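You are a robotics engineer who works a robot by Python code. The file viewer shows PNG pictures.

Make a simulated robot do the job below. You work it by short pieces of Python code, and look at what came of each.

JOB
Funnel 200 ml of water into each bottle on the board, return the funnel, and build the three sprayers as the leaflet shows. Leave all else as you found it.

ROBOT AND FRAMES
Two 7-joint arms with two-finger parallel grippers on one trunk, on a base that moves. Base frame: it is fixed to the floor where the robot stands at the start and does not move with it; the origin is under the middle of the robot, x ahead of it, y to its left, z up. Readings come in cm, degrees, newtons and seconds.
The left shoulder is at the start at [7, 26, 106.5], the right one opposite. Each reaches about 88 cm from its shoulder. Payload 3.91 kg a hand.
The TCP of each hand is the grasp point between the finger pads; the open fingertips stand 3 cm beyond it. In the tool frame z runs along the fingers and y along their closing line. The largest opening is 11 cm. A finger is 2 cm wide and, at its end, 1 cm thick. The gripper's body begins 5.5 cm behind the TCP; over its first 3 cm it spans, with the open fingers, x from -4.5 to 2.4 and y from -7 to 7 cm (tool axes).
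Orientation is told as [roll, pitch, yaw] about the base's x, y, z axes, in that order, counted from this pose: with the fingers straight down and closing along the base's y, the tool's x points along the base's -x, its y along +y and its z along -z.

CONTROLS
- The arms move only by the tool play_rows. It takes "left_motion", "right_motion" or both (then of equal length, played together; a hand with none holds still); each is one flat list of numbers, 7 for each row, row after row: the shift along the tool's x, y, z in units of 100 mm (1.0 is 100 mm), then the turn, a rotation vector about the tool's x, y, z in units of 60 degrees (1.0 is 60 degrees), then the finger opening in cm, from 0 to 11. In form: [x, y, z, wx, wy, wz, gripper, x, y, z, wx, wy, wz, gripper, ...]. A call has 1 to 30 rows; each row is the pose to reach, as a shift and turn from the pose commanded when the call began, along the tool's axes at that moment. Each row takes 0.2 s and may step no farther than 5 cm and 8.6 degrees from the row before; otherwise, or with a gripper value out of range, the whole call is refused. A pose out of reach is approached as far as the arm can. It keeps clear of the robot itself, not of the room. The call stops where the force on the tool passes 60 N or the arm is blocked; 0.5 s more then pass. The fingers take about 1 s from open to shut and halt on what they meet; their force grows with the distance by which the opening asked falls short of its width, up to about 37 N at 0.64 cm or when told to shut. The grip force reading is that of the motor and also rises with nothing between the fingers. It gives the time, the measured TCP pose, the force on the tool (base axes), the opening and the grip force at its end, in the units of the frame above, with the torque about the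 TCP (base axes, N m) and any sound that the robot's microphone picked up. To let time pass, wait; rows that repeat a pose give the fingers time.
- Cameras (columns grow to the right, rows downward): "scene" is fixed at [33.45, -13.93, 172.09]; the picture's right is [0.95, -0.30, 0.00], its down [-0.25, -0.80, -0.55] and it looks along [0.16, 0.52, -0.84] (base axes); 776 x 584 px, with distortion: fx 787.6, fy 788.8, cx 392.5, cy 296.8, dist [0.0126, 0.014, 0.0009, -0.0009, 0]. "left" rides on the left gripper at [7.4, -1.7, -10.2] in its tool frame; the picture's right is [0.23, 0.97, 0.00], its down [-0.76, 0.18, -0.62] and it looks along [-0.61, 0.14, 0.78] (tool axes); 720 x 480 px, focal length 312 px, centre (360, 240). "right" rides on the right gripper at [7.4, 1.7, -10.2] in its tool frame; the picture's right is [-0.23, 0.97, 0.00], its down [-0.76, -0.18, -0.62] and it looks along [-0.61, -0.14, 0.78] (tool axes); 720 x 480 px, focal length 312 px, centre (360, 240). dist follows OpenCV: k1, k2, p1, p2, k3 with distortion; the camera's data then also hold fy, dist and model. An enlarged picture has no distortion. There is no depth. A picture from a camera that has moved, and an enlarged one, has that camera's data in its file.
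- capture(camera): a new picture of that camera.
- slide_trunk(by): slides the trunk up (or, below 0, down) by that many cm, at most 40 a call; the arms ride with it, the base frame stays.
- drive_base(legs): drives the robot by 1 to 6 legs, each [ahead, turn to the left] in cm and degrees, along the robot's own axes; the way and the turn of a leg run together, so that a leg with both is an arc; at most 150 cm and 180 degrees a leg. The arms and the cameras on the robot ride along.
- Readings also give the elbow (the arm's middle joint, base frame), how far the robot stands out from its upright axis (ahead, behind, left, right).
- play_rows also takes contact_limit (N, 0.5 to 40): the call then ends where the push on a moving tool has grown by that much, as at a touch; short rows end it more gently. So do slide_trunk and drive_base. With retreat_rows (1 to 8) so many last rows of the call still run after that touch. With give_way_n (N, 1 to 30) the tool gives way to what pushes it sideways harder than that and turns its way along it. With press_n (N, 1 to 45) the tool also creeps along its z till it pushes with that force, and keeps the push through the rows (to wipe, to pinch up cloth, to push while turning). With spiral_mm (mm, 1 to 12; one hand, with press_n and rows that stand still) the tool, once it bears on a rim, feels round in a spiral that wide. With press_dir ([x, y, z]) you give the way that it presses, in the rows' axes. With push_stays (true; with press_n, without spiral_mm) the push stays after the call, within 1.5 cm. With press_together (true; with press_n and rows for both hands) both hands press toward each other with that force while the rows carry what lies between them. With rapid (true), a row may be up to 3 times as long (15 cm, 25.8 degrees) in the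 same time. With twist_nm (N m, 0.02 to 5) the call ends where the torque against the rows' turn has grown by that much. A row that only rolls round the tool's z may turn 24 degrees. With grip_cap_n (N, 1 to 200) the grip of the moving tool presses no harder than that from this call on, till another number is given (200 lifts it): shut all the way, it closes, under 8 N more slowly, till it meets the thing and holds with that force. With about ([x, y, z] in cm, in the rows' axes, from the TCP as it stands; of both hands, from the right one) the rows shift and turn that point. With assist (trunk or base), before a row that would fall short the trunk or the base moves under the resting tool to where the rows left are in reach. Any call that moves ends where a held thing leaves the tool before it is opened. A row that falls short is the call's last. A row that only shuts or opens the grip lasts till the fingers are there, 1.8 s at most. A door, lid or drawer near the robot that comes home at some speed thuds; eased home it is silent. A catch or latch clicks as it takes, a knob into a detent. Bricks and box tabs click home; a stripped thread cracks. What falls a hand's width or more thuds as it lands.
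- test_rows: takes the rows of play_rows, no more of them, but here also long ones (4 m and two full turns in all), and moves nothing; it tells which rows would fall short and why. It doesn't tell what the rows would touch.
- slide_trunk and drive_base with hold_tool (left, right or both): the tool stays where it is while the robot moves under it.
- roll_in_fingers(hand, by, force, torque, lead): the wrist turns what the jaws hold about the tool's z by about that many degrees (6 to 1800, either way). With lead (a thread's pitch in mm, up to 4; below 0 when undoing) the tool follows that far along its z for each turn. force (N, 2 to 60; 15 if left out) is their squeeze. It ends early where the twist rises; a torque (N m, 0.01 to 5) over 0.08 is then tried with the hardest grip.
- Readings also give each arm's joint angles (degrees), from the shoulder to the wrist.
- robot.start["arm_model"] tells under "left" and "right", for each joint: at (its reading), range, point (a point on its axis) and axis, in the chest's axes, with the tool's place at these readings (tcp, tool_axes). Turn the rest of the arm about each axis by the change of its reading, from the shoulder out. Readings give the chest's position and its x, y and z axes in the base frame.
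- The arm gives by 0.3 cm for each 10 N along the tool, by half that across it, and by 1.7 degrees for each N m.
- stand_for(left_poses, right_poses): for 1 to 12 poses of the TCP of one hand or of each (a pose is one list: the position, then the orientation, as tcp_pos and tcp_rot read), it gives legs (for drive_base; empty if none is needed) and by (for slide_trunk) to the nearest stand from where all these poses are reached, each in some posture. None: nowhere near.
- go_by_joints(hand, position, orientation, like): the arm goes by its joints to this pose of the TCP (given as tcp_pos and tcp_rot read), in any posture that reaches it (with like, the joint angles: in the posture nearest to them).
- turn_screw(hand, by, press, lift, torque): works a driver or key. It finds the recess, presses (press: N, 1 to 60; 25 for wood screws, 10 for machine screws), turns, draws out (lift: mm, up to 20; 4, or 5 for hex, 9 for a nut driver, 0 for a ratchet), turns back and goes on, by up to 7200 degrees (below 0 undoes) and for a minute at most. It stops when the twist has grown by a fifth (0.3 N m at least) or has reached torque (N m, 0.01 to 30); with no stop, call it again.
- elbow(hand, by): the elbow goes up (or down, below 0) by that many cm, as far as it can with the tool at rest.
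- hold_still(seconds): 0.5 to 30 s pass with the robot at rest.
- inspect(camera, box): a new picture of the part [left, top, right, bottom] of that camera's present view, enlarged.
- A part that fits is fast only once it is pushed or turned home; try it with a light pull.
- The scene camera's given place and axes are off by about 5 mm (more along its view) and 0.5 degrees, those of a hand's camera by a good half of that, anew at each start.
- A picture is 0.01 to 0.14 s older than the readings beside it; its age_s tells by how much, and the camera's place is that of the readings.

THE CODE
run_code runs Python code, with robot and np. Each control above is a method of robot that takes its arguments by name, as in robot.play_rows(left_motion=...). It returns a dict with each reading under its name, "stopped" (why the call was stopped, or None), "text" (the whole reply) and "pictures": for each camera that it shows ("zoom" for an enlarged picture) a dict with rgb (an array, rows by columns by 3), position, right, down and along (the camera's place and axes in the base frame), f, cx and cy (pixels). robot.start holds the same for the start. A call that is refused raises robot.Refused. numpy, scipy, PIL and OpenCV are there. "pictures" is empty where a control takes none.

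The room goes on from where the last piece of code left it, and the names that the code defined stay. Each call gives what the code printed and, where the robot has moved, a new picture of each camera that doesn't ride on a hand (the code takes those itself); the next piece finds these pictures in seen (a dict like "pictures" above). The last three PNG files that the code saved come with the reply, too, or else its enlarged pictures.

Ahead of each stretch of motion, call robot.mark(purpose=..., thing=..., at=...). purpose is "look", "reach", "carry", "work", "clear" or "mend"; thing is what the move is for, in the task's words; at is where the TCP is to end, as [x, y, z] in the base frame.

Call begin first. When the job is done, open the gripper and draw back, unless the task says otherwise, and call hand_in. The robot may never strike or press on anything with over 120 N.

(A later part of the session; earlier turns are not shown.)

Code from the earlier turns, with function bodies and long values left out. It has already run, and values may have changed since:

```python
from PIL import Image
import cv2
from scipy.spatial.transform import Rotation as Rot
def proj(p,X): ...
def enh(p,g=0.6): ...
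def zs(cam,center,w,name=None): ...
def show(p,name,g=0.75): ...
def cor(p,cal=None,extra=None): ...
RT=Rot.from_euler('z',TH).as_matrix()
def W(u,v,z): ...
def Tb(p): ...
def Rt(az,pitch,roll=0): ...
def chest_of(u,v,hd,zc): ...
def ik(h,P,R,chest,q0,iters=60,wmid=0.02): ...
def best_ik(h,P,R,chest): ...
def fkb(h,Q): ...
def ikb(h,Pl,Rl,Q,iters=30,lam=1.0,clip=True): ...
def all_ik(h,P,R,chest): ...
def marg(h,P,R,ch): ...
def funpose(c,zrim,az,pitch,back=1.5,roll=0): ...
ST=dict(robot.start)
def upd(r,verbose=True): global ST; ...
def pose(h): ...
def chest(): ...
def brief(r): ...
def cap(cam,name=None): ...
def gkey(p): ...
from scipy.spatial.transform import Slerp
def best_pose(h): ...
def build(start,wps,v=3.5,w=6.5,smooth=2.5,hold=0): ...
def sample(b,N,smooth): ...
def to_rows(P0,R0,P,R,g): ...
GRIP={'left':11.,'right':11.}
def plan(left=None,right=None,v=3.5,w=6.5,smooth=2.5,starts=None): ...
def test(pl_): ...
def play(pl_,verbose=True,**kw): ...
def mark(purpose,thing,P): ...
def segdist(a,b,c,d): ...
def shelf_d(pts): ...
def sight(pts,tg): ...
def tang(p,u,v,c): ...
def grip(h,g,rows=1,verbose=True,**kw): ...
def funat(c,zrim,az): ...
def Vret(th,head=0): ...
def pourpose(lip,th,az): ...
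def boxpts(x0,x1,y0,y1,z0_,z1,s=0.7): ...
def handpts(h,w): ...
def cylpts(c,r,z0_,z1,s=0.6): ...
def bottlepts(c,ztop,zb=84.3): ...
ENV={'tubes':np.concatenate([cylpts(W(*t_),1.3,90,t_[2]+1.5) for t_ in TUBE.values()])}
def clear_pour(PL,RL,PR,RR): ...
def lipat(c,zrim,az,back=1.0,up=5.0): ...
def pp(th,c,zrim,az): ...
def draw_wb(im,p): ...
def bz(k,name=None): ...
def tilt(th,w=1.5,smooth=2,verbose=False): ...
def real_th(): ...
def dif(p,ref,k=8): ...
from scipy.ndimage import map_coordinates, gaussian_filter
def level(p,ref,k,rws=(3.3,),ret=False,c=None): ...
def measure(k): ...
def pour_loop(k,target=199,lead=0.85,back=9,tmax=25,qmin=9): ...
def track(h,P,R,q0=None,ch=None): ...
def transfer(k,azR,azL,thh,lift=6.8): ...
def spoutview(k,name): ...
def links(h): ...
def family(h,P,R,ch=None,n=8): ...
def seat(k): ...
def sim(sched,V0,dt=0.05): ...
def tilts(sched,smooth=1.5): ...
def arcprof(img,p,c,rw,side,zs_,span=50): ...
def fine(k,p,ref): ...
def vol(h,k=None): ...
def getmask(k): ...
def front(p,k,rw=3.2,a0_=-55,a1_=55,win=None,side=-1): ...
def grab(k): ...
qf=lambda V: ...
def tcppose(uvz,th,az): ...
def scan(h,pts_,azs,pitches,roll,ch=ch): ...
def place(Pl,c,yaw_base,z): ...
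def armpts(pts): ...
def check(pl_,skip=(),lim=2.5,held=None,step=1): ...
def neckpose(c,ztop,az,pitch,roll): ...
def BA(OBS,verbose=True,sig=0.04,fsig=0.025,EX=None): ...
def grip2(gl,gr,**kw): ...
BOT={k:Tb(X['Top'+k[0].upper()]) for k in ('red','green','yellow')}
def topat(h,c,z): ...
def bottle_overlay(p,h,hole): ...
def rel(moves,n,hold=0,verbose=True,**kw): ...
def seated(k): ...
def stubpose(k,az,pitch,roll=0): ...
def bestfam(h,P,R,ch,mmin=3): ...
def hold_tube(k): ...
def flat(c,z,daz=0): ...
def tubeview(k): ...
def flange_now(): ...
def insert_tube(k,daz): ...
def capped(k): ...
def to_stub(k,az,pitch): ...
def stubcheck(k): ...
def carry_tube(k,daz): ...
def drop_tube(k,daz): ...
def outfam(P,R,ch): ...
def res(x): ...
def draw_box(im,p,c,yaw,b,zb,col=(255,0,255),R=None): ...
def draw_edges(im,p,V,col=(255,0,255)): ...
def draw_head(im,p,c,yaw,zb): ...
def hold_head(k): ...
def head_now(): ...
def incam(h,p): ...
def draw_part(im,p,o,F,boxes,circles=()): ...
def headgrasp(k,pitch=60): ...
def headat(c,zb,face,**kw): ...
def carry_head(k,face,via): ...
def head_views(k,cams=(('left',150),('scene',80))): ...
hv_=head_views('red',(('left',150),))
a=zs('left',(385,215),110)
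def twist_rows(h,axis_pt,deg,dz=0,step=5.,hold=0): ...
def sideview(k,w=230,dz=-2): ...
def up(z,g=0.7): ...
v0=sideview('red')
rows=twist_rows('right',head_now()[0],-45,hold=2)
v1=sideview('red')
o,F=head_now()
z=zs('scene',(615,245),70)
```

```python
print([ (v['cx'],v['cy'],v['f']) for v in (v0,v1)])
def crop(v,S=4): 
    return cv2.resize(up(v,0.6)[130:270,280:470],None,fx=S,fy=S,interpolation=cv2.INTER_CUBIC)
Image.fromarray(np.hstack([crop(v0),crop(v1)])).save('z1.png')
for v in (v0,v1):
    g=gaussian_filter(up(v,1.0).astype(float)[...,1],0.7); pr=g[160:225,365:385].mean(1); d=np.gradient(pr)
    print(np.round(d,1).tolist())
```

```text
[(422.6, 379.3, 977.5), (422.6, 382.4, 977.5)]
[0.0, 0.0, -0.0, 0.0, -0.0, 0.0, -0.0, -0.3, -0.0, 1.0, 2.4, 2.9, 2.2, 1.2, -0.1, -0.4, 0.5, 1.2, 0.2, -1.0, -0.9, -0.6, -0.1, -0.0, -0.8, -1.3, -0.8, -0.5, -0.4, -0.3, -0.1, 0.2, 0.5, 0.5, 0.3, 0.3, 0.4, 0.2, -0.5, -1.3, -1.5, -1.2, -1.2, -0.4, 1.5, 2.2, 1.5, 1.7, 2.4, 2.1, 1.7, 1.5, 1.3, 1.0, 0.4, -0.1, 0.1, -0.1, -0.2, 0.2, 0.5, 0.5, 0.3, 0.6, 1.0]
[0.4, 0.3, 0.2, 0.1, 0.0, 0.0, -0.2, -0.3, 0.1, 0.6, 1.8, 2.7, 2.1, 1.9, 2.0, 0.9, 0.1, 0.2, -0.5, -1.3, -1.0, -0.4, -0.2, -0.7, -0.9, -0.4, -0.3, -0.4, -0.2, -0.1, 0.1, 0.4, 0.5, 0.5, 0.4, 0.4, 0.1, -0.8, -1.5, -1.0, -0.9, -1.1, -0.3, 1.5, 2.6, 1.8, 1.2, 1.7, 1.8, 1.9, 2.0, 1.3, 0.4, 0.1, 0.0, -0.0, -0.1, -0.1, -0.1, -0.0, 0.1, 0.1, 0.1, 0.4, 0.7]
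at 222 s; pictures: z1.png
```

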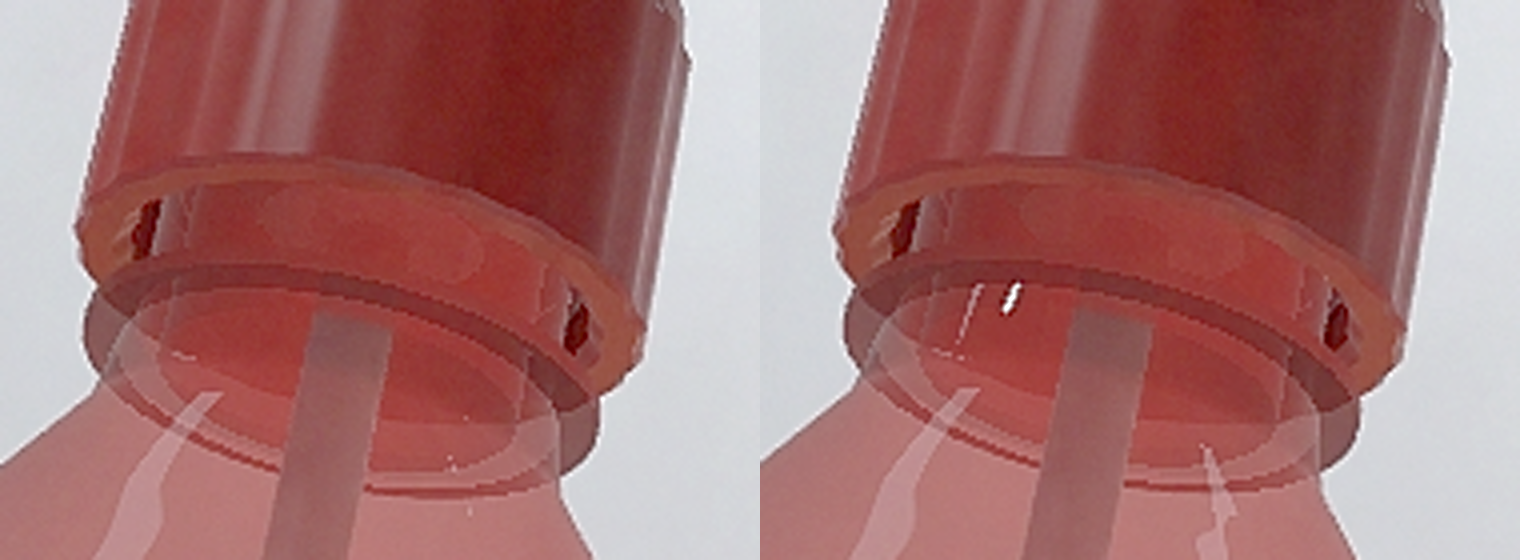

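```python
o,F=head_now(); face=np.degrees(np.arctan2(Tb(F[:,0])[1],Tb(F[:,0])[0]))
HS=dict(red=dict(c=np.array([48.43,35.98]),zb=95.75,face=face,turn=45.))
def topgrasp(k,psi=None):
    s=HS[k]; psi=s['face']-180 if psi is None else psi
    return W(s['c'][0],s['c'][1],s['zb']+4.0+3.0),Rt(psi,90,180)
mark('reach','red sprayer head',topgrasp('red')[0])
r=rel({'right':[0,0,0.7]},1,verbose=False); grip('right',3.4,verbose=False)
P,R=topgrasp('red'); pl_=plan(right=[dict(P=P,R=R)],w=6,smooth=2); check(pl_,skip=('red',)); r=test(pl_)
if 'short' not in r['text']:
    r=play(pl_)
    z=zs('right',(365,170),240,'r15'); im=enh(z,0.9).copy(); draw_head(im,z,W(*HS['red']['c'],0),face+21.1,95.75); Image.fromarray(im).save('z1.png')
    Image.fromarray(up(sideview('red',260,1))).save('z2.png')
```

```text
clear {}
   right margin [ 63.   5.  29.  53.   9.  96. 134.] end q [ 103.   -9. -113.   76.  -68.   19.   16.] elbow [ 45.  13. 136.]
8 rows: every row is in reach
t 224.7 stopped: None
  left uvz [37.49 37.95 91.34] z [ 0.982 -0.132 -0.136] x [-0.134  0.024 -0.991] w 8.76 gf 0.0 F [0.3, 0.8, -0.8] T [-0.04, -0.02, 0.05] q [-5.0, 24.5, -53.8, 118.6, 31.9, -17.9, 5.2]
  right uvz [ 48.39  36.04 102.74] z [-0.005  0.004 -1.   ] x [ 0.999 -0.054 -0.005] w 3.4 gf 0.0 F [0.5, -0.5, 0.9] T [-0.01, -0.02, -0.01] q [102.9, -8.6, -112.2, 76.4, -68.9, 18.2, 15.5]
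   right joints allow a turn about the tool's z of: [160.0, -210.0]
  err right [-0.04  0.06 -0.01] [0.22 0.29 0.05]
at 225 s; pictures: scene, z1.png, z2.png
```

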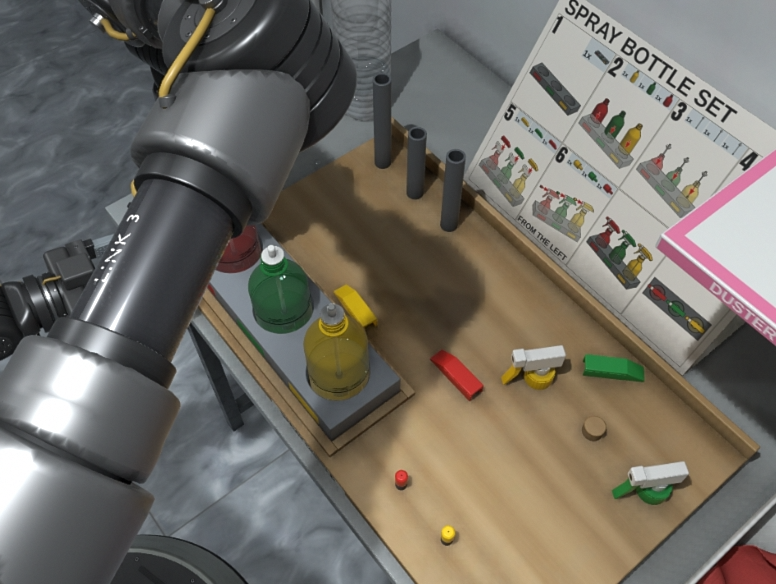

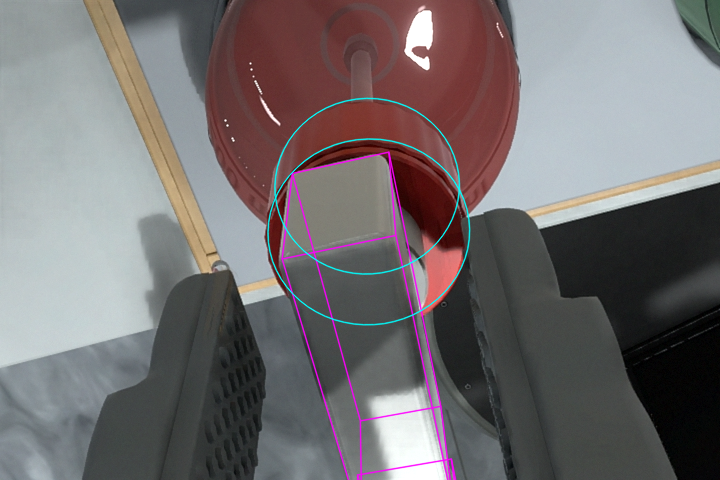

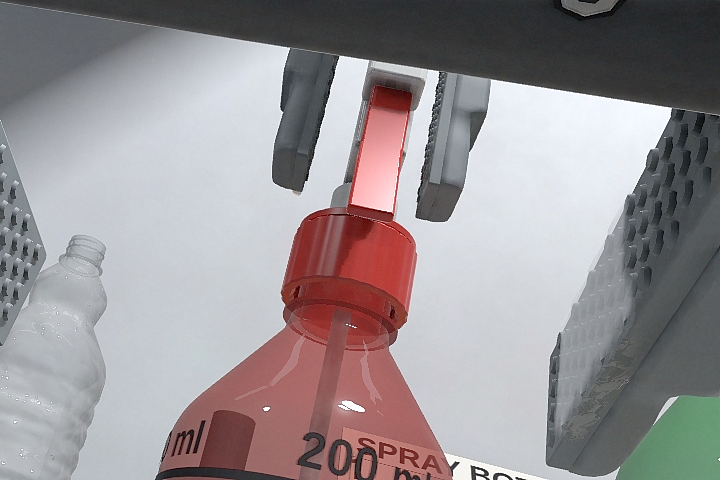

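```python
def psi_now():
    x=Tb(pose('right')[1][:,0]); return np.degrees(np.arctan2(x[1],x[0]))
def roll_rows(deg,step,g,dz=0,hold=0):
    n=int(np.ceil(abs(deg)/step)); f=np.arange(1,n+1)/n
    rows=[]
    for x in list(f)+[1]*hold: rows+=[0,0,float(dz*x/10),0,0,float(deg*x/60),float(g)]
    return rows
def stroke(k,deg,step=14,press=15,tw=0.4,hold=0):
    p0=psi_now(); z_0=pose('right')[0][2]; j0=ST['right_joint angles'][6]
    r=upd(robot.play_rows(right_motion=roll_rows(deg,step,0,hold=hold),press_n=press,twist_nm=tw),False)
    d=(p0-psi_now()-deg+180)%360-180+deg; HS[k]['face']-=d; HS[k]['turn']+=d
    print('turned',round(d,1),'total',round(HS[k]['turn']),'face',round(HS[k]['face']%360,1),'dz',round(pose('right')[0][2]-z_0,2),'F',r['right_contact_force'],'T',r['right_ft_torque'],'J7',r['right_joint angles'][6],r['stopped'])
    brief(r) if r['stopped'] else None
    return r
v0=sideview('red')
r=grip('right',0,verbose=False); print(ST['right_width'])
mark('work','screw the red head on',pose('right')[0])
r=stroke('red',150); print(r['text'].split('chest axes')[1])
v1=sideview('red'); Image.fromarray(np.hstack([up(v0),up(v1)])).save('z1.png')
```

```text
1.4
turned 149.9 total 195 face 26.9 dz -0.09 F [-0.9, -0.7, 15.4] T [-0.02, -0.17, 0.01] J7 157.7 None
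: [[0.7917, 0.6109, 0.0019], [-0.6109, 0.7917, 0.0001], [-0.0015, -0.0012, 1.0]]
at 228 s; pictures: scene, z1.png
```

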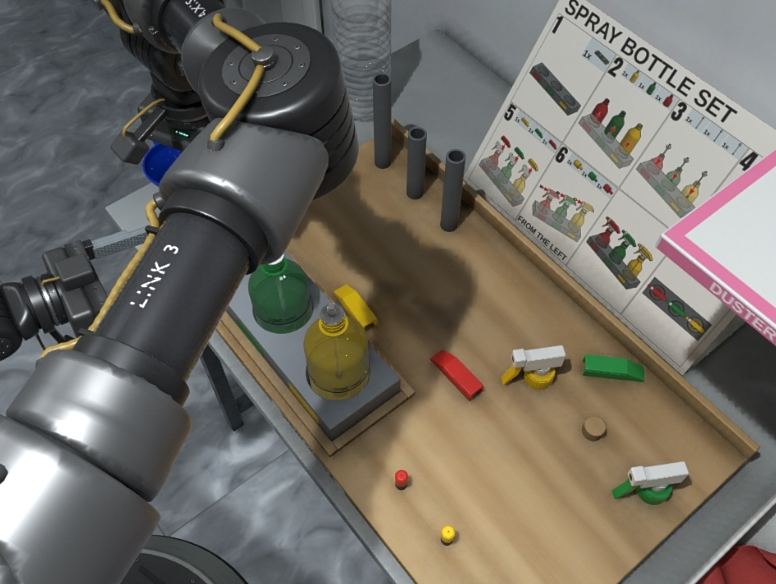

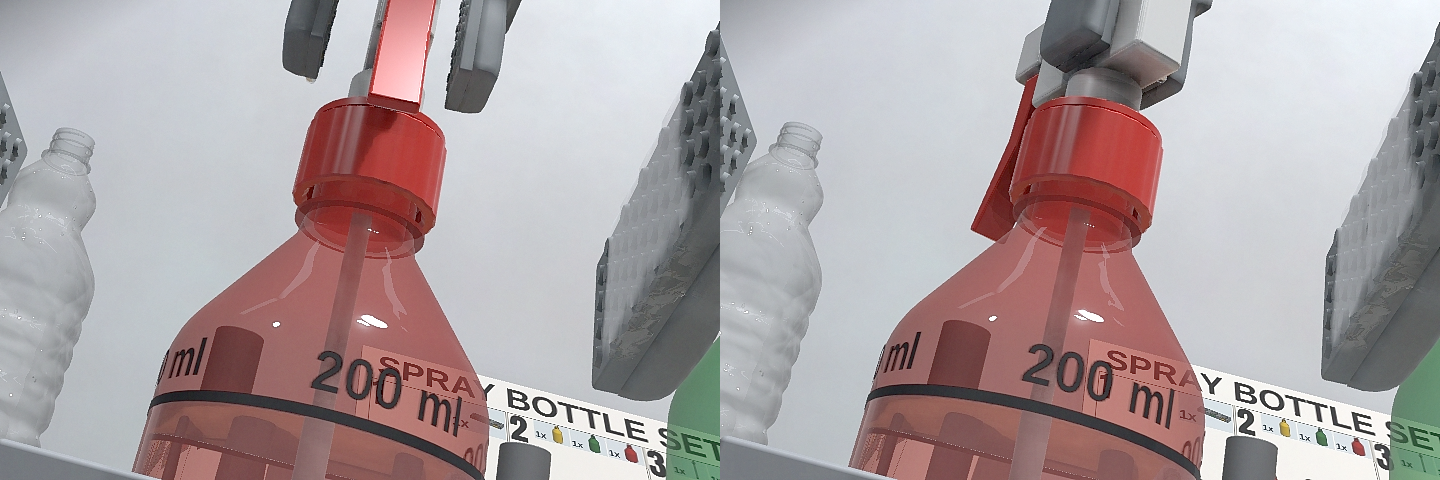

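```python
def zb_now(k): return HS[k]['zb']-0.32*(HS[k]['turn']-45)/360
def regrip(k,back=180):
    s=HS[k]; P0,R0_=pose('right'); psi=psi_now(); n=int(np.ceil(back/23))
    Pt=W(s['c'][0],s['c'][1],zb_now(k)+7.0); Ps=[P0];Rs=[R0_];gs=[9.8]
    for i in range(1,n+1):
        f=i/n; Ps.append(P0+(Pt-P0)*f); Rs.append(Rot.from_euler('z',back*f,degrees=True).as_matrix()@R0_); gs.append(9.8)
    rows=[]
    for i,(p,g) in enumerate(zip(Ps,gs)):
        rows+=[*map(float,R0_.T@(p-P0)/10),0,0,float(-back*i/n/60),g]
    rows+=rows[-7:-1]+[0.]
    GRIP['right']=0
    r=upd(robot.play_rows(right_motion=rows),False); print('regrip w',r['right_width'],'J7',r['right_joint angles'][6],'psi',round(psi_now(),1),Tb(pose('right')[0]).round(2),r['right_contact_force'],r['right_ft_torque'],r['stopped'])
    return r
r=regrip('red')
if 1.25<ST['right_width']<1.55:
    r=stroke('red',180)
v2=sideview('red'); Image.fromarray(np.hstack([up(v1),up(v2)])).save('z1.png')
```

```text
regrip w 1.84 J7 -7.4 psi 27.2 [ 48.56  35.98 101.95] [-0.2, -0.6, 1.4] [-0.04, -0.05, -0.03] None
at 233 s; pictures: scene, z1.png
```

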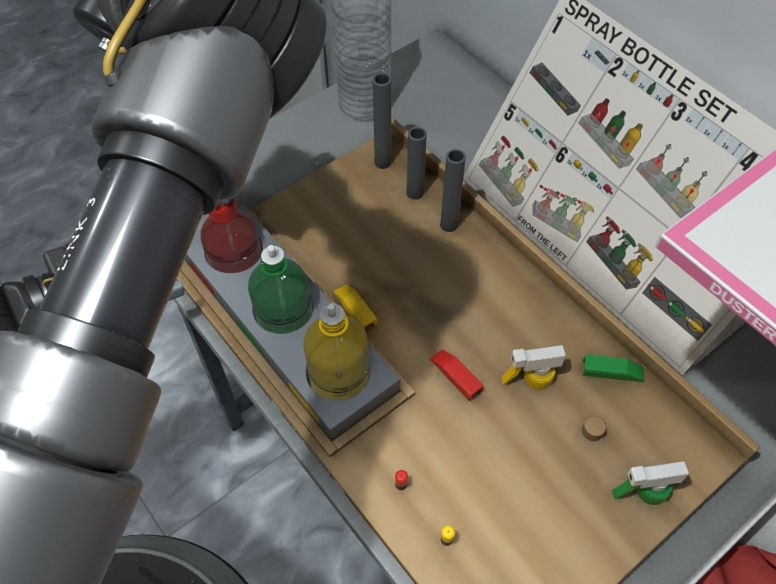

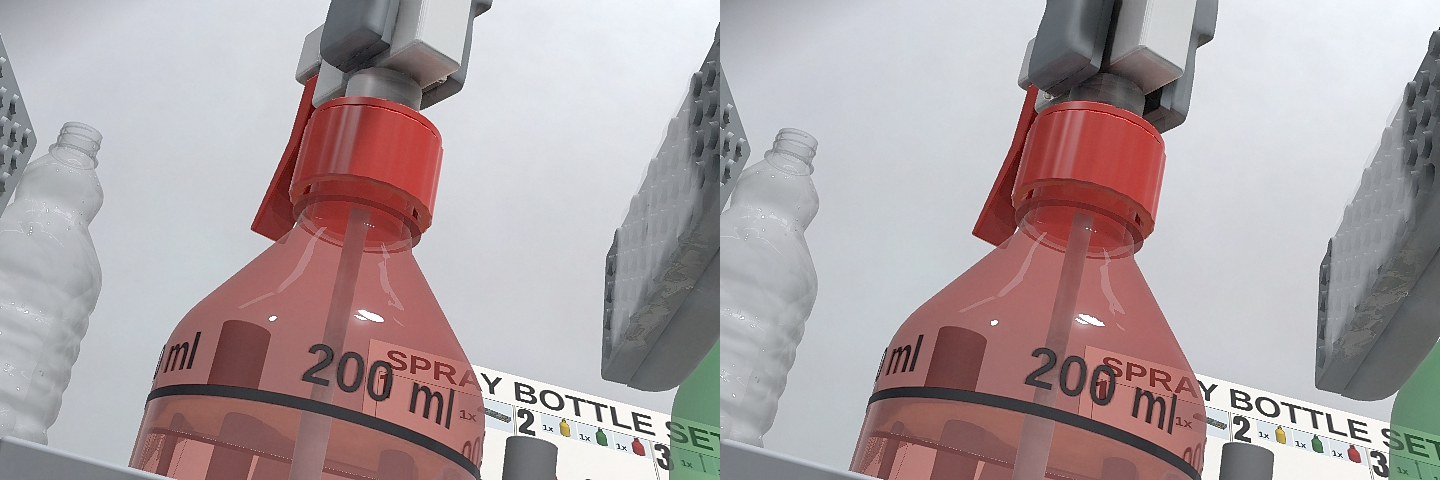

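```python
import inspect as _i
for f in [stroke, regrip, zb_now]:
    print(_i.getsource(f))
print(ST['text'])
z=sideview('red'); Image.fromarray(up(z)).save('z1.png')
c=cap('scene'); Image.fromarray(c['rgb']).save('z2.png')
c=cap('right'); Image.fromarray(c['rgb']).save('z3.png')
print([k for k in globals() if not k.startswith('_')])
```

```text
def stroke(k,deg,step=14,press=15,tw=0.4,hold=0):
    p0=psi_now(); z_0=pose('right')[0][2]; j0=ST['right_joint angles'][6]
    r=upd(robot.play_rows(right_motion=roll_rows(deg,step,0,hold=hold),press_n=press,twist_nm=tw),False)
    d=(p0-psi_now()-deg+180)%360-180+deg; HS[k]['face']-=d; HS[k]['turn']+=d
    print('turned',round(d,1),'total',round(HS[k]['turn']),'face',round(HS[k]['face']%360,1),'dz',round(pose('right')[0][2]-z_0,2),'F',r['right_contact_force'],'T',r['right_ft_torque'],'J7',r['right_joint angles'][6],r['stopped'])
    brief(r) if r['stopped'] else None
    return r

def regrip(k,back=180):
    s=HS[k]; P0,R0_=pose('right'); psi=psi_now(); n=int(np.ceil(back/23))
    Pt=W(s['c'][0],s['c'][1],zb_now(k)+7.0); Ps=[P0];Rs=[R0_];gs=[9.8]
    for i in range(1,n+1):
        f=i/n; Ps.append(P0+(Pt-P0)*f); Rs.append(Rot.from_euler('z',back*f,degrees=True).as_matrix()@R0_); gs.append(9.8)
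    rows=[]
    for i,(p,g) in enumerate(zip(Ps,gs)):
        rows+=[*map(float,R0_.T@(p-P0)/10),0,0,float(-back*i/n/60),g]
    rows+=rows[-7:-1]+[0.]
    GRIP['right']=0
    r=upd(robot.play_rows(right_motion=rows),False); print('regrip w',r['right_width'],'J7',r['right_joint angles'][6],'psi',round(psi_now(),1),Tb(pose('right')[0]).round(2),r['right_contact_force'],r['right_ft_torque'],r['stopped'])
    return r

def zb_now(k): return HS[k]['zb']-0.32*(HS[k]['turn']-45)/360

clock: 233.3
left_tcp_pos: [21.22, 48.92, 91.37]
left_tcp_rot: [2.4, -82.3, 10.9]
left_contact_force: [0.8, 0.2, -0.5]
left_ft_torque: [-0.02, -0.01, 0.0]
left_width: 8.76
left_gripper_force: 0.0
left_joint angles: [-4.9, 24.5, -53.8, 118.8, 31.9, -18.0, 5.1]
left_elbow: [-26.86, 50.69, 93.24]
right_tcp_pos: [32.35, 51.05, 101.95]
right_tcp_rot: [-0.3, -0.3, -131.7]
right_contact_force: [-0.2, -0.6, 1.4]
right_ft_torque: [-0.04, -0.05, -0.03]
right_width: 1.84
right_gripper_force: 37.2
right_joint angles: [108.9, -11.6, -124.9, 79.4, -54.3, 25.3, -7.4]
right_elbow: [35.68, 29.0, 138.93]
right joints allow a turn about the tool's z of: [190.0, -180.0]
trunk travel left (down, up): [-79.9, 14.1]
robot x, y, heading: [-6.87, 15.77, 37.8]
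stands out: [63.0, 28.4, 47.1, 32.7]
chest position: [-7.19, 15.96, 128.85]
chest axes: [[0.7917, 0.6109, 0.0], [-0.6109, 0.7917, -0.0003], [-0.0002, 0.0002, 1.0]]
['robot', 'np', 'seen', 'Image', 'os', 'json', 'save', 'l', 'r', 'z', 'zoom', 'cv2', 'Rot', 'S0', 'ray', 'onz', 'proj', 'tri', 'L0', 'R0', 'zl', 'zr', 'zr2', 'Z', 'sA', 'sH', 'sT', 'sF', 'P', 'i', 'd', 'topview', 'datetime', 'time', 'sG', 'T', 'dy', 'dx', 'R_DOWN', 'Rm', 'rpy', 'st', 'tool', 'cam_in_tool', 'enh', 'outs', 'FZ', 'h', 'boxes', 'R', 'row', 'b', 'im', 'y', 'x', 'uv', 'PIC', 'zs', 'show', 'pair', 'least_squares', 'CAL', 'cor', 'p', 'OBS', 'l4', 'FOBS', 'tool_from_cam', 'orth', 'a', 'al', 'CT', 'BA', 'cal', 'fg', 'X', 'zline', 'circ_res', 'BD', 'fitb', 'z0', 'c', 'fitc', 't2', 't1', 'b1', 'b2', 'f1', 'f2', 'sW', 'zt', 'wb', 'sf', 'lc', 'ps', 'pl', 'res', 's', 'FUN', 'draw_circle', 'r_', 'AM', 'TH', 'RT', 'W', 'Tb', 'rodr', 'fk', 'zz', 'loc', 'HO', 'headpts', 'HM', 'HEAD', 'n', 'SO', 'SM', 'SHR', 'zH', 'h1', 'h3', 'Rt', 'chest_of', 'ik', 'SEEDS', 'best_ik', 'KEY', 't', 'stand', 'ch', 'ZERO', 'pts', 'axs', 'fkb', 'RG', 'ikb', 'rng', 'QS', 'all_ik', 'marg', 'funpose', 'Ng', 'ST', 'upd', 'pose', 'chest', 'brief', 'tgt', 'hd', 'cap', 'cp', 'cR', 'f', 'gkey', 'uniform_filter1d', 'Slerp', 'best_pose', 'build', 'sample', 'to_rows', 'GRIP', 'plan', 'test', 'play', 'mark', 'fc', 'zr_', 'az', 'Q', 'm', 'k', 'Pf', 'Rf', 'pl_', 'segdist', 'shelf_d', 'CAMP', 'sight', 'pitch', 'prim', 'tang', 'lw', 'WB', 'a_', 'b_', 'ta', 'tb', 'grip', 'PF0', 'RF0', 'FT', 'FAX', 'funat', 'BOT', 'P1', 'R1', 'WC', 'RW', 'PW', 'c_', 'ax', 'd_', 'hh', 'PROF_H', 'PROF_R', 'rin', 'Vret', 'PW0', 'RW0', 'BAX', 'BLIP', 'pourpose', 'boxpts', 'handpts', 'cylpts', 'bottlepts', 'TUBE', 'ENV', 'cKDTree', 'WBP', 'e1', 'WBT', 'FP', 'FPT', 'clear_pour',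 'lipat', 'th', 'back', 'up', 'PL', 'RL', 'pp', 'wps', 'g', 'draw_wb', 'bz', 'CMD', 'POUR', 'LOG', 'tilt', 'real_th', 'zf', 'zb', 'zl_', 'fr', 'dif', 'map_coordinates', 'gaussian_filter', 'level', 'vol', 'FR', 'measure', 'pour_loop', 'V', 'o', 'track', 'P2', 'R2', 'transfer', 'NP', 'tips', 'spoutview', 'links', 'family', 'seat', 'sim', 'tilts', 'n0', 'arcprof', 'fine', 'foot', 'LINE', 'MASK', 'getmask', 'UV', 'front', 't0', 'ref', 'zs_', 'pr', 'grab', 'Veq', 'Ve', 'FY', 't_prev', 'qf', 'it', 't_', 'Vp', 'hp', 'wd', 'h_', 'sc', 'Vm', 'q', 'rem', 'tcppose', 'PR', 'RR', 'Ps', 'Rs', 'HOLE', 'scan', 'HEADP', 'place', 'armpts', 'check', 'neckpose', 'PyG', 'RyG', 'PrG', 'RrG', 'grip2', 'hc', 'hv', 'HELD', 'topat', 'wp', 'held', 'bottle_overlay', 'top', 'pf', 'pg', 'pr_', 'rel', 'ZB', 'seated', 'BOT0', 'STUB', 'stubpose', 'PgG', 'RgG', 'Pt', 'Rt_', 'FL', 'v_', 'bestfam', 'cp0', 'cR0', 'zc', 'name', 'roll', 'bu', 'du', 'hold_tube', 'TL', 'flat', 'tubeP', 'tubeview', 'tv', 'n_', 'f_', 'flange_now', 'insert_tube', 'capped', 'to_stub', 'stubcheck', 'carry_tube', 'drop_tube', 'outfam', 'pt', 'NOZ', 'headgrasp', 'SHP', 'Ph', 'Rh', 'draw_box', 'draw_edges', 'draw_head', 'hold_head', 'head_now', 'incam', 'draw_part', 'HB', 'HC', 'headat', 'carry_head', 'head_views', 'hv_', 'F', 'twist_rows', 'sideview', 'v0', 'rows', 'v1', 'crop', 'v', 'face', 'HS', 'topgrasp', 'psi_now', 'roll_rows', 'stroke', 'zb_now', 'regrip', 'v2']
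at 233 s; pictures: z1.png, z2.png, z3.png
```

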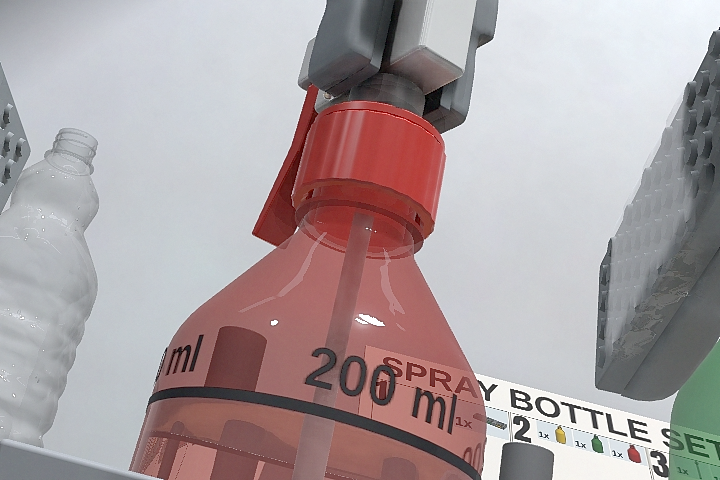

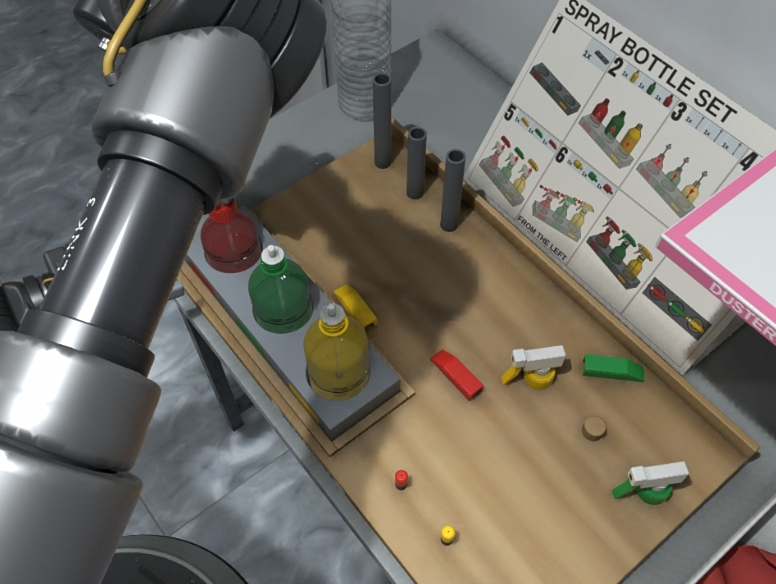

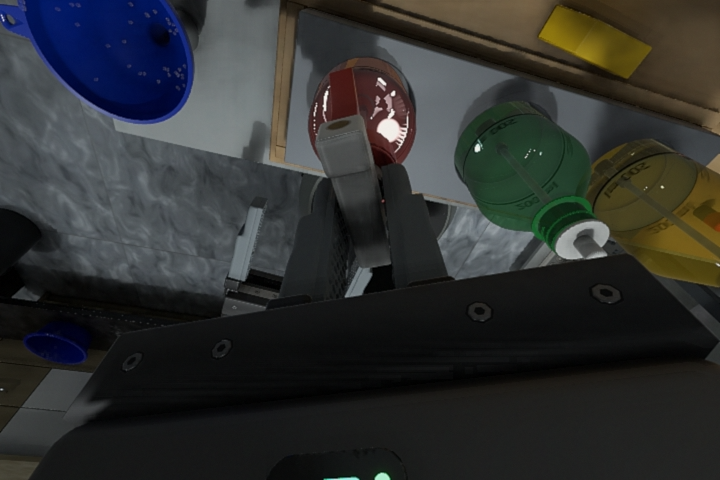

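```python
mark('work','red spray head',pose('right')[0])
r=stroke('red',172)
print(r['text'])
z=sideview('red'); Image.fromarray(up(z)).save('z1.png')
c=cap('right'); Image.fromarray(c['rgb']).save('z3.png')
```

```text
turned 171.7 total 367 face 215.2 dz -0.11 F [0.6, 2.7, 12.9] T [-0.02, -0.22, 0.03] J7 148.9 None
clock: 236.3
left_tcp_pos: [21.21, 48.87, 91.33]
left_tcp_rot: [2.5, -82.3, 10.9]
left_contact_force: [0.3, 0.1, -0.2]
left_ft_torque: [0.02, 0.02, -0.01]
left_width: 8.76
left_gripper_force: 0.0
left_joint angles: [-5.0, 24.5, -53.8, 118.8, 31.9, -18.0, 5.2]
left_elbow: [-26.86, 50.69, 93.24]
right_tcp_pos: [32.26, 51.01, 101.84]
right_tcp_rot: [0.2, -0.1, 56.6]
right_contact_force: [0.6, 2.7, 12.9]
right_ft_torque: [-0.02, -0.22, 0.03]
right_width: 1.84
right_gripper_force: 37.0
right_joint angles: [92.6, -7.2, -95.6, 70.5, -85.2, 4.4, 148.9]
right_elbow: [38.82, 28.35, 130.34]
right joints allow a turn about the tool's z of: [20.0, -350.0]
trunk travel left (down, up): [-79.9, 14.1]
robot x, y, heading: [-6.87, 15.77, 37.8]
stands out: [57.5, 28.4, 47.1, 32.3]
chest position: [-7.4, 15.99, 128.88]
chest axes: [[0.7917, 0.6109, 0.0009], [-0.6109, 0.7917, -0.0003], [-0.0009, -0.0003, 1.0]]
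at 236 s; pictures: scene, z1.png, z3.png
```

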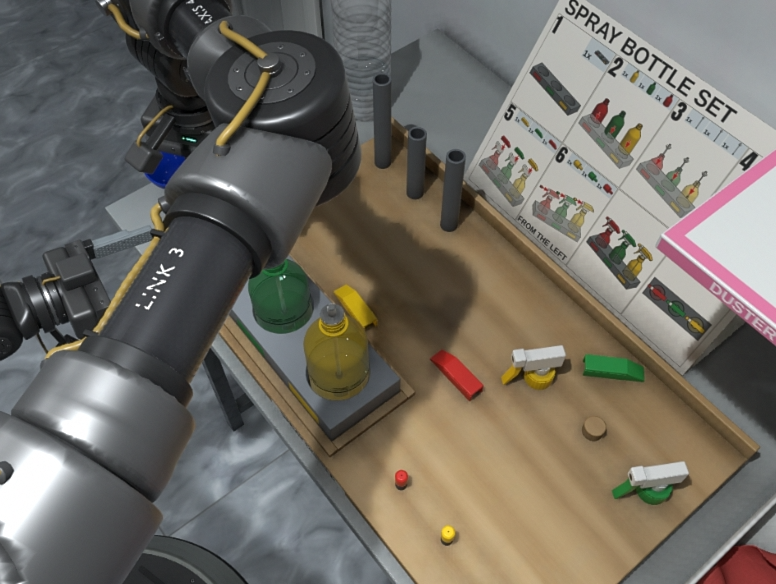

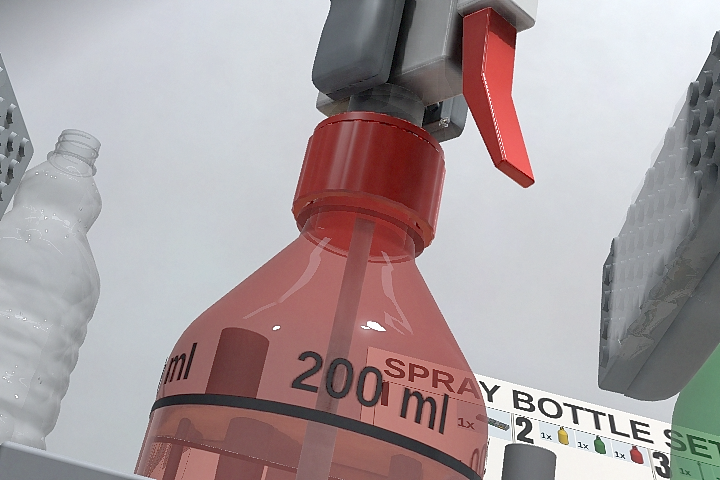

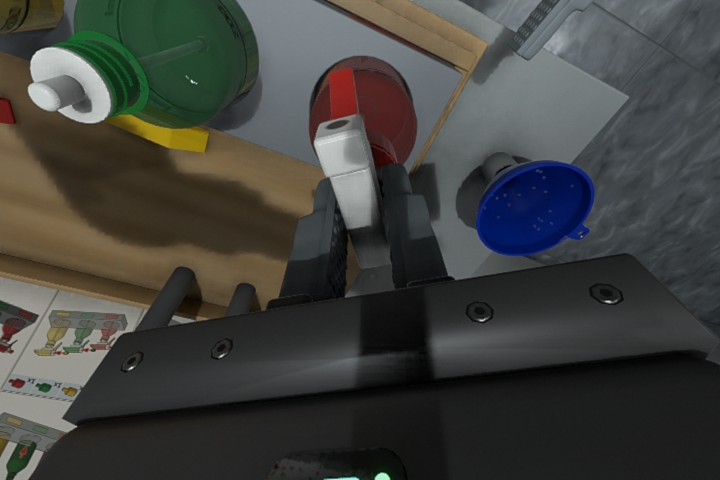

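```python
def holdpose(k,az=-8,pitch=8,z=91.3,back=1.8):
    R=Rt(az,pitch,0); return W(HS[k]['c'][0] if k in HS else BOT[k][0],HS[k]['c'][1] if k in HS else BOT[k][1],z)-back*R[:,2],R
def regrip(k,back=180,dzfix=0.6,left=None,gl=None,go=True,gopen=9.8,**kw):
    s=HS[k]; P0,R0_=pose('right'); n=int(np.ceil(back/23))
    Pt=W(s['c'][0],s['c'][1],zb_now(k)+7.0+dzfix); rows=[]
    for i in range(0,n+1):
        f=i/n; p=P0+(Pt-P0)*f; p[2]=P0[2]+(Pt[2]-P0[2])*min(1,0.5+f)
        rows+=[*map(float,R0_.T@(p-P0)/10),0,0,float(-back*f/60),gopen]
    rows+=rows[-7:-1]+[0.]
    args=dict(right_motion=rows)
    if left is not None:
        Pl,Rl=pose('left'); N=n+1; f=np.arange(1,N+1)/N; f=f*f*(3-2*f)
        sl=Slerp([0,1],Rot.from_matrix([Rl,left[1]]))
        Ps=[Pl+(left[0]-Pl)*x for x in f]+[left[0]]; Rs=[sl(x).as_matrix() for x in f]+[left[1]]
        args['left_motion']=to_rows(Pl,Rl,Ps,Rs,[GRIP['left']]*N+[gl])
        if not go: return {'left':(Pl,Rl,Ps,Rs,[GRIP['left']]*(N+1))}
        GRIP['left']=gl
    GRIP['right']=0
    r=upd(robot.play_rows(**args,**kw),False); print('regrip w',r['right_width'],'J7',r['right_joint angles'][6],'psi',round(psi_now(),1),Tb(pose('right')[0]).round(2),r['right_contact_force'],r['right_ft_torque'],r['stopped'])
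    if left is not None: print('  left w',r['left_width'],Tb(pose('left')[0]).round(2),r['left_contact_force'],r['left_ft_torque'],r['left_gripper_force'])
    return r
print(GRIP, Tb(holdpose('red')[0]))
pl_=regrip('red',left=holdpose('red'),gl=0,go=False)
pl_={h:(v[0],v[1],np.array(v[2]),np.array(v[3]),np.array(v[4])) for h,v in pl_.items()}
check(pl_,skip=('head_red',)); print(test(pl_))
E=ENV['red']@RT; print(np.hypot(E[:,0]-48.41,E[:,1]-35.99).max(), E[:,2].min(),E[:,2].max())
```

```text
{'left': 8.8, 'right': 0} [46.66486447 36.22807362 91.55051158]
clear {'lh-holder': (2.3, 3), 'lh-red': (1.0, 9), 'lh-green': (1.8, 9)}
   left margin [ 61.  39.  93.  26.  52.  93. 162.] end q [  7.  16. -53. 107.  27. -22.  10.] elbow [ 2. 54. 92.]
10 rows: every row is in reach
{'stopped': None, 'text': 'every row is in reach', 'every row is in reach': '', 'pictures': {}}
3.6257858254756448 84.55 98.65681698115527
at 236 s; pictures: scene
```

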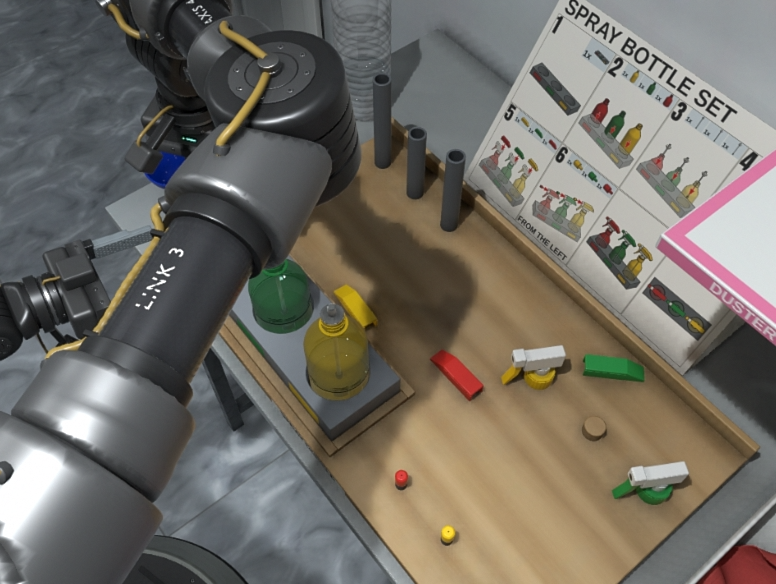

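```python
hp_=holdpose('red',z=90.6)
pl_=regrip('red',left=hp_,gl=0,go=False)
pl_={h:(v[0],v[1],np.array(v[2]),np.array(v[3]),np.array(v[4])) for h,v in pl_.items()}
res=check(pl_,skip=('head_red',))
if min(v[0] for v in res.values())>0.8:
    mark('reach','red spray head and red bottle',W(48.43,35.98,zb_now('red')+7))
    r=regrip('red',left=hp_,gl=0)
    print(r['text'])
    c=cap('left'); Image.fromarray(enh(c['rgb'],0.7)[::-1,::-1] if False else c['rgb'][::-1,::-1]).save('z1.png')
    c=cap('right'); Image.fromarray(c['rgb']).save('z3.png')
```

```text
clear {'lh-holder': (1.7, 7), 'lh-red': (1.0, 9), 'lh-green': (1.8, 9)}
   left margin [ 61.  39.  93.  26.  52.  94. 161.] end q [  7.  16. -53. 105.  27. -21.  11.] elbow [ 2. 54. 92.]
regrip w 1.39 J7 -15.1 psi 35.1 [ 48.55  36.03 102.24] [-0.8, 1.2, -0.2] [-0.02, -0.03, 0.03] None
  left w 7.06 [46.68 36.32 90.9 ] [-0.1, -0.2, 0.0] [-0.01, -0.02, 0.03] 14.8
clock: 240.0
left_tcp_pos: [30.48, 50.69, 90.9]
left_tcp_rot: [0.1, -81.8, 13.0]
left_contact_force: [-0.1, -0.2, 0.0]
left_ft_torque: [-0.01, -0.02, 0.03]
left_width: 7.06
left_gripper_force: 14.8
left_joint angles: [6.5, 16.7, -52.4, 106.0, 26.1, -21.1, 10.9]
left_elbow: [-17.98, 51.28, 92.4]
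right_tcp_pos: [32.32, 51.09, 102.24]
right_tcp_rot: [-0.3, -0.4, -123.8]
right_contact_force: [-0.8, 1.2, -0.2]
right_ft_torque: [-0.02, -0.03, 0.03]
right_width: 1.39
right_gripper_force: 37.1
right_joint angles: [109.2, -11.6, -124.9, 79.6, -54.2, 25.5, -15.1]
right_elbow: [35.7, 29.25, 139.44]
left joints allow a turn about the tool's z of: [200.0, -180.0]
right joints allow a turn about the tool's z of: [200.0, -170.0]
trunk travel left (down, up): [-79.9, 14.1]
robot x, y, heading: [-6.87, 15.77, 37.8]
stands out: [62.8, 28.4, 41.8, 32.7]
chest position: [-7.1, 15.94, 128.74]
chest axes: [[0.7918, 0.6108, -0.0001], [-0.6108, 0.7918, -0.0001], [0.0, 0.0002, 1.0]]
at 240 s; pictures: scene, z1.png, z3.png
```

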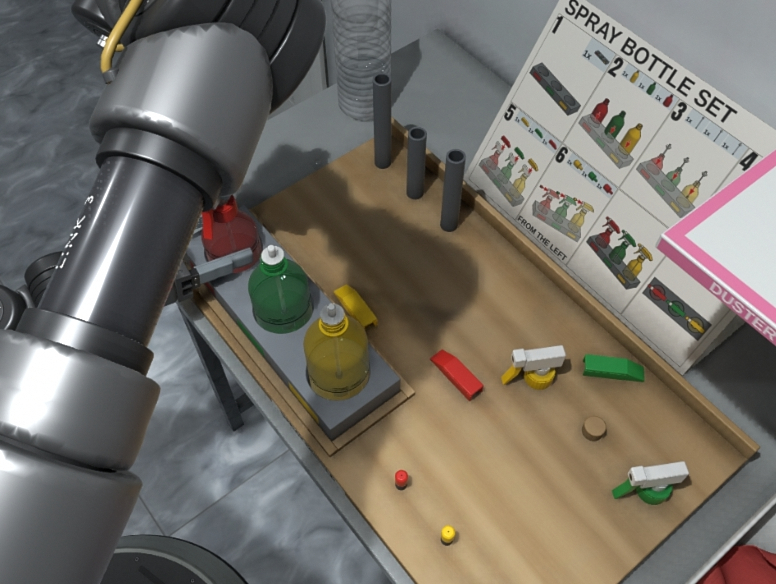

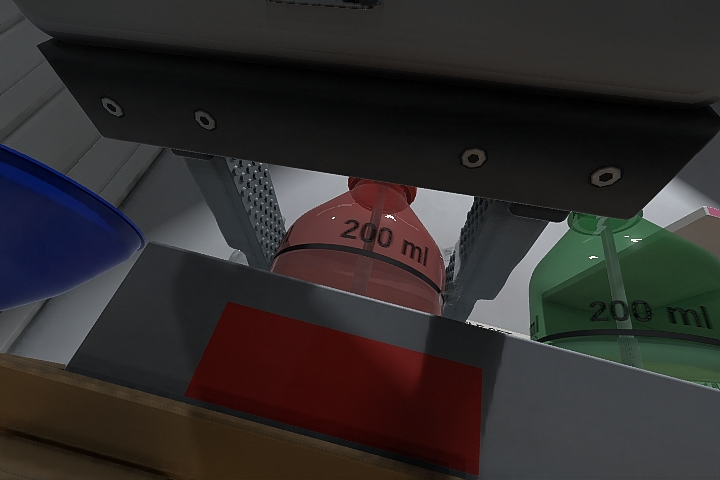

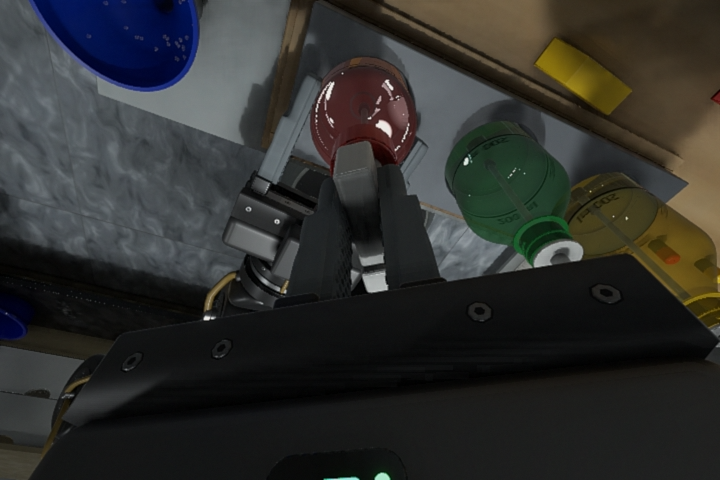

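```python
mark('work','red spray head',pose('right')[0])
r=stroke('red',185,step=12,press=8,tw=0.4)
print(r['text'])
z=zs('left',proj(cor(cap('left')),W(48.41,35.99,94)),260); Image.fromarray(up(z)).save('z1.png')
c=cap('right'); Image.fromarray(c['rgb']).save('z3.png')
```

```text
turned 184.3 total 551 face 30.9 dz -0.08 F [0.9, 1.5, 6.9] T [0.13, -0.3, 0.43] J7 154.0 None
clock: 243.7
left_tcp_pos: [30.49, 50.68, 90.91]
left_tcp_rot: [0.4, -81.8, 11.9]
left_contact_force: [2.0, 0.2, 0.3]
left_ft_torque: [0.02, 0.08, -0.26]
left_width: 7.05
left_gripper_force: 14.1
left_joint angles: [6.7, 17.0, -52.4, 106.0, 25.5, -21.1, 11.4]
left_elbow: [-17.98, 51.66, 92.51]
right_tcp_pos: [32.36, 51.17, 102.16]
right_tcp_rot: [0.0, -0.3, 51.9]
right_contact_force: [0.9, 1.5, 6.9]
right_ft_torque: [0.13, -0.3, 0.43]
right_width: 1.39
right_gripper_force: 37.2
right_joint angles: [93.2, -7.2, -96.0, 70.9, -84.9, 4.8, 154.0]
right_elbow: [38.92, 28.38, 130.55]
right joints allow a turn about the tool's z of: [10.0, -350.0]
trunk travel left (down, up): [-79.9, 14.1]
robot x, y, heading: [-6.87, 15.77, 37.8]
stands out: [57.5, 28.4, 42.1, 32.3]
chest position: [-7.15, 15.93, 128.74]
chest axes: [[0.7917, 0.6109, 0.0002], [-0.6109, 0.7917, -0.0003], [-0.0004, 0.0001, 1.0]]
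at 244 s; pictures: scene, z1.png, z3.png
```

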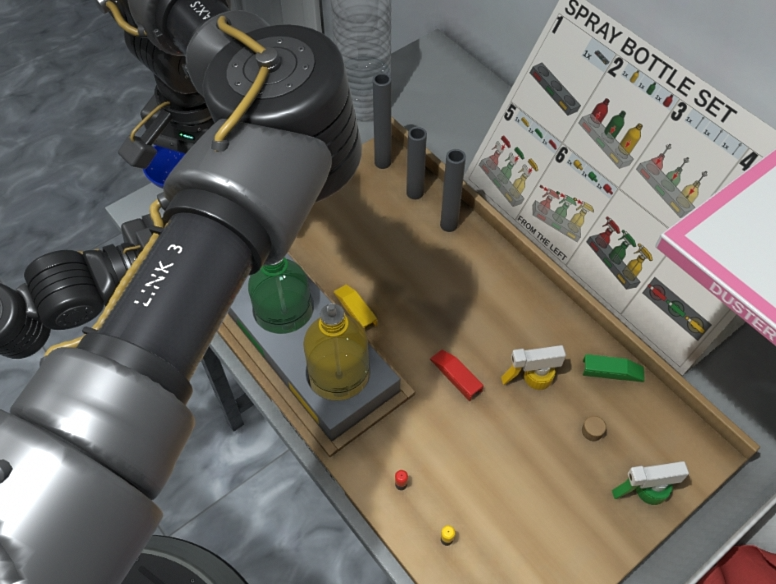

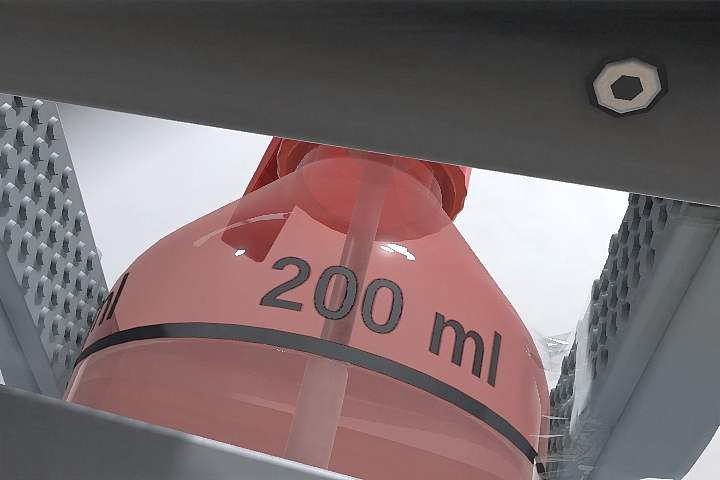

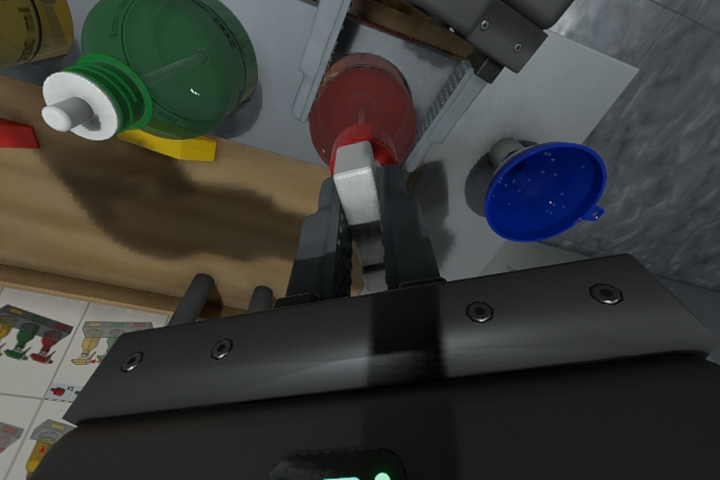

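```python
c0=cap('left'); za=zs('left',proj(cor(c0),W(48.41,35.99,94)),260)
r=stroke('red',12,step=3,press=8,tw=0.35,hold=2)
print(r['text'][:900])
zb_=zs('left',proj(cor(cap('left')),W(48.41,35.99,94)),260)
Image.fromarray(np.vstack([up(za),up(zb_)])).save('z1.png')
Image.fromarray(c0['rgb'][::-1,::-1]).save('z2.png')
c=cap('right'); Image.fromarray(c['rgb']).save('z3.png')
```

```text
turned 8.1 total 559 face 22.8 dz -0.01 F [0.1, 1.7, 0.3] T [0.02, -0.01, -0.22] J7 162.1 stopped in row 4 (right hand): the torque grew by the amount asked; the commanded pose is now the measured one
t 245.1 stopped: stopped in row 4 (right hand): the torque grew by the amount asked; the commanded pose is now the measured one
  left uvz [46.69 36.34 90.9 ] z [ 0.978 -0.153 -0.143] x [-0.141  0.023 -0.99 ] w 7.06 gf 14.7 F [-0.1, -0.8, 0.6] T [0.04, -0.07, 0.19] q [6.8, 17.2, -52.4, 106.1, 25.2, -21.0, 11.6]
  right uvz [ 48.63  36.1  102.15] z [ 0.002  0.005 -1.   ] x [-0.923 -0.386 -0.003] w 1.39 gf 36.8 F [0.1, 1.7, 0.3] T [0.02, -0.01, -0.22] q [93.3, -7.2, -96.1, 71.0, -84.7, 5.0, 162.1]
   right joints allow a turn about the tool's z of: [10.0, -360.0] / stopped in row 4 (right hand): the torque grew by the amount asked; the commanded pose is now the measured one
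clock: 245.1
left_tcp_pos: [30.48, 50.71, 90.9]
left_tcp_rot: [0.5, -81.8, 11.7]
left_contact_force: [-0.1, -0.8, 0.6]
left_ft_torque: [0.04, -0.07, 0.19]
left_width: 7.06
left_gripper_force: 14.7
left_joint angles: [6.8, 17.2, -52.4, 106.1, 25.2, -21.0, 11.6]
left_elbow: [-18.41, 51.5, 92.31]
right_tcp_pos: [32.37, 51.19, 102.15]
right_tcp_rot: [0.2, -0.2, 43.8]
right_contact_force: [0.1, 1.7, 0.3]
right_ft_torque: [0.02, -0.01, -0.22]
right_width: 1.39
right_gripper_force: 36.8
right_joint angles: [93.3, -7.2, -96.1, 71.0, -84.7, 5.0, 162.1]
right_elbow: [38.87, 28.33, 130.47]
right joints allow a turn about the tool's z of: [10.0, -360.0]
trunk travel left (down, up): [-79.9, 14.1]
robot x, y, heading: [-6.88, 15.77, 37.7]
stands out: [57.4, 28.4, 42.2, 32.4]
chest position: [-7.11, 15.94, 128.72]
chest axes: [[0.7918, 0.6108, -0.0001], [-0.6108, 0.7918, -0.0002], [0.0, 0.0002, 1.0]]
at 245 s; pictures: scene, z1.png, z2.png, z3.png
```

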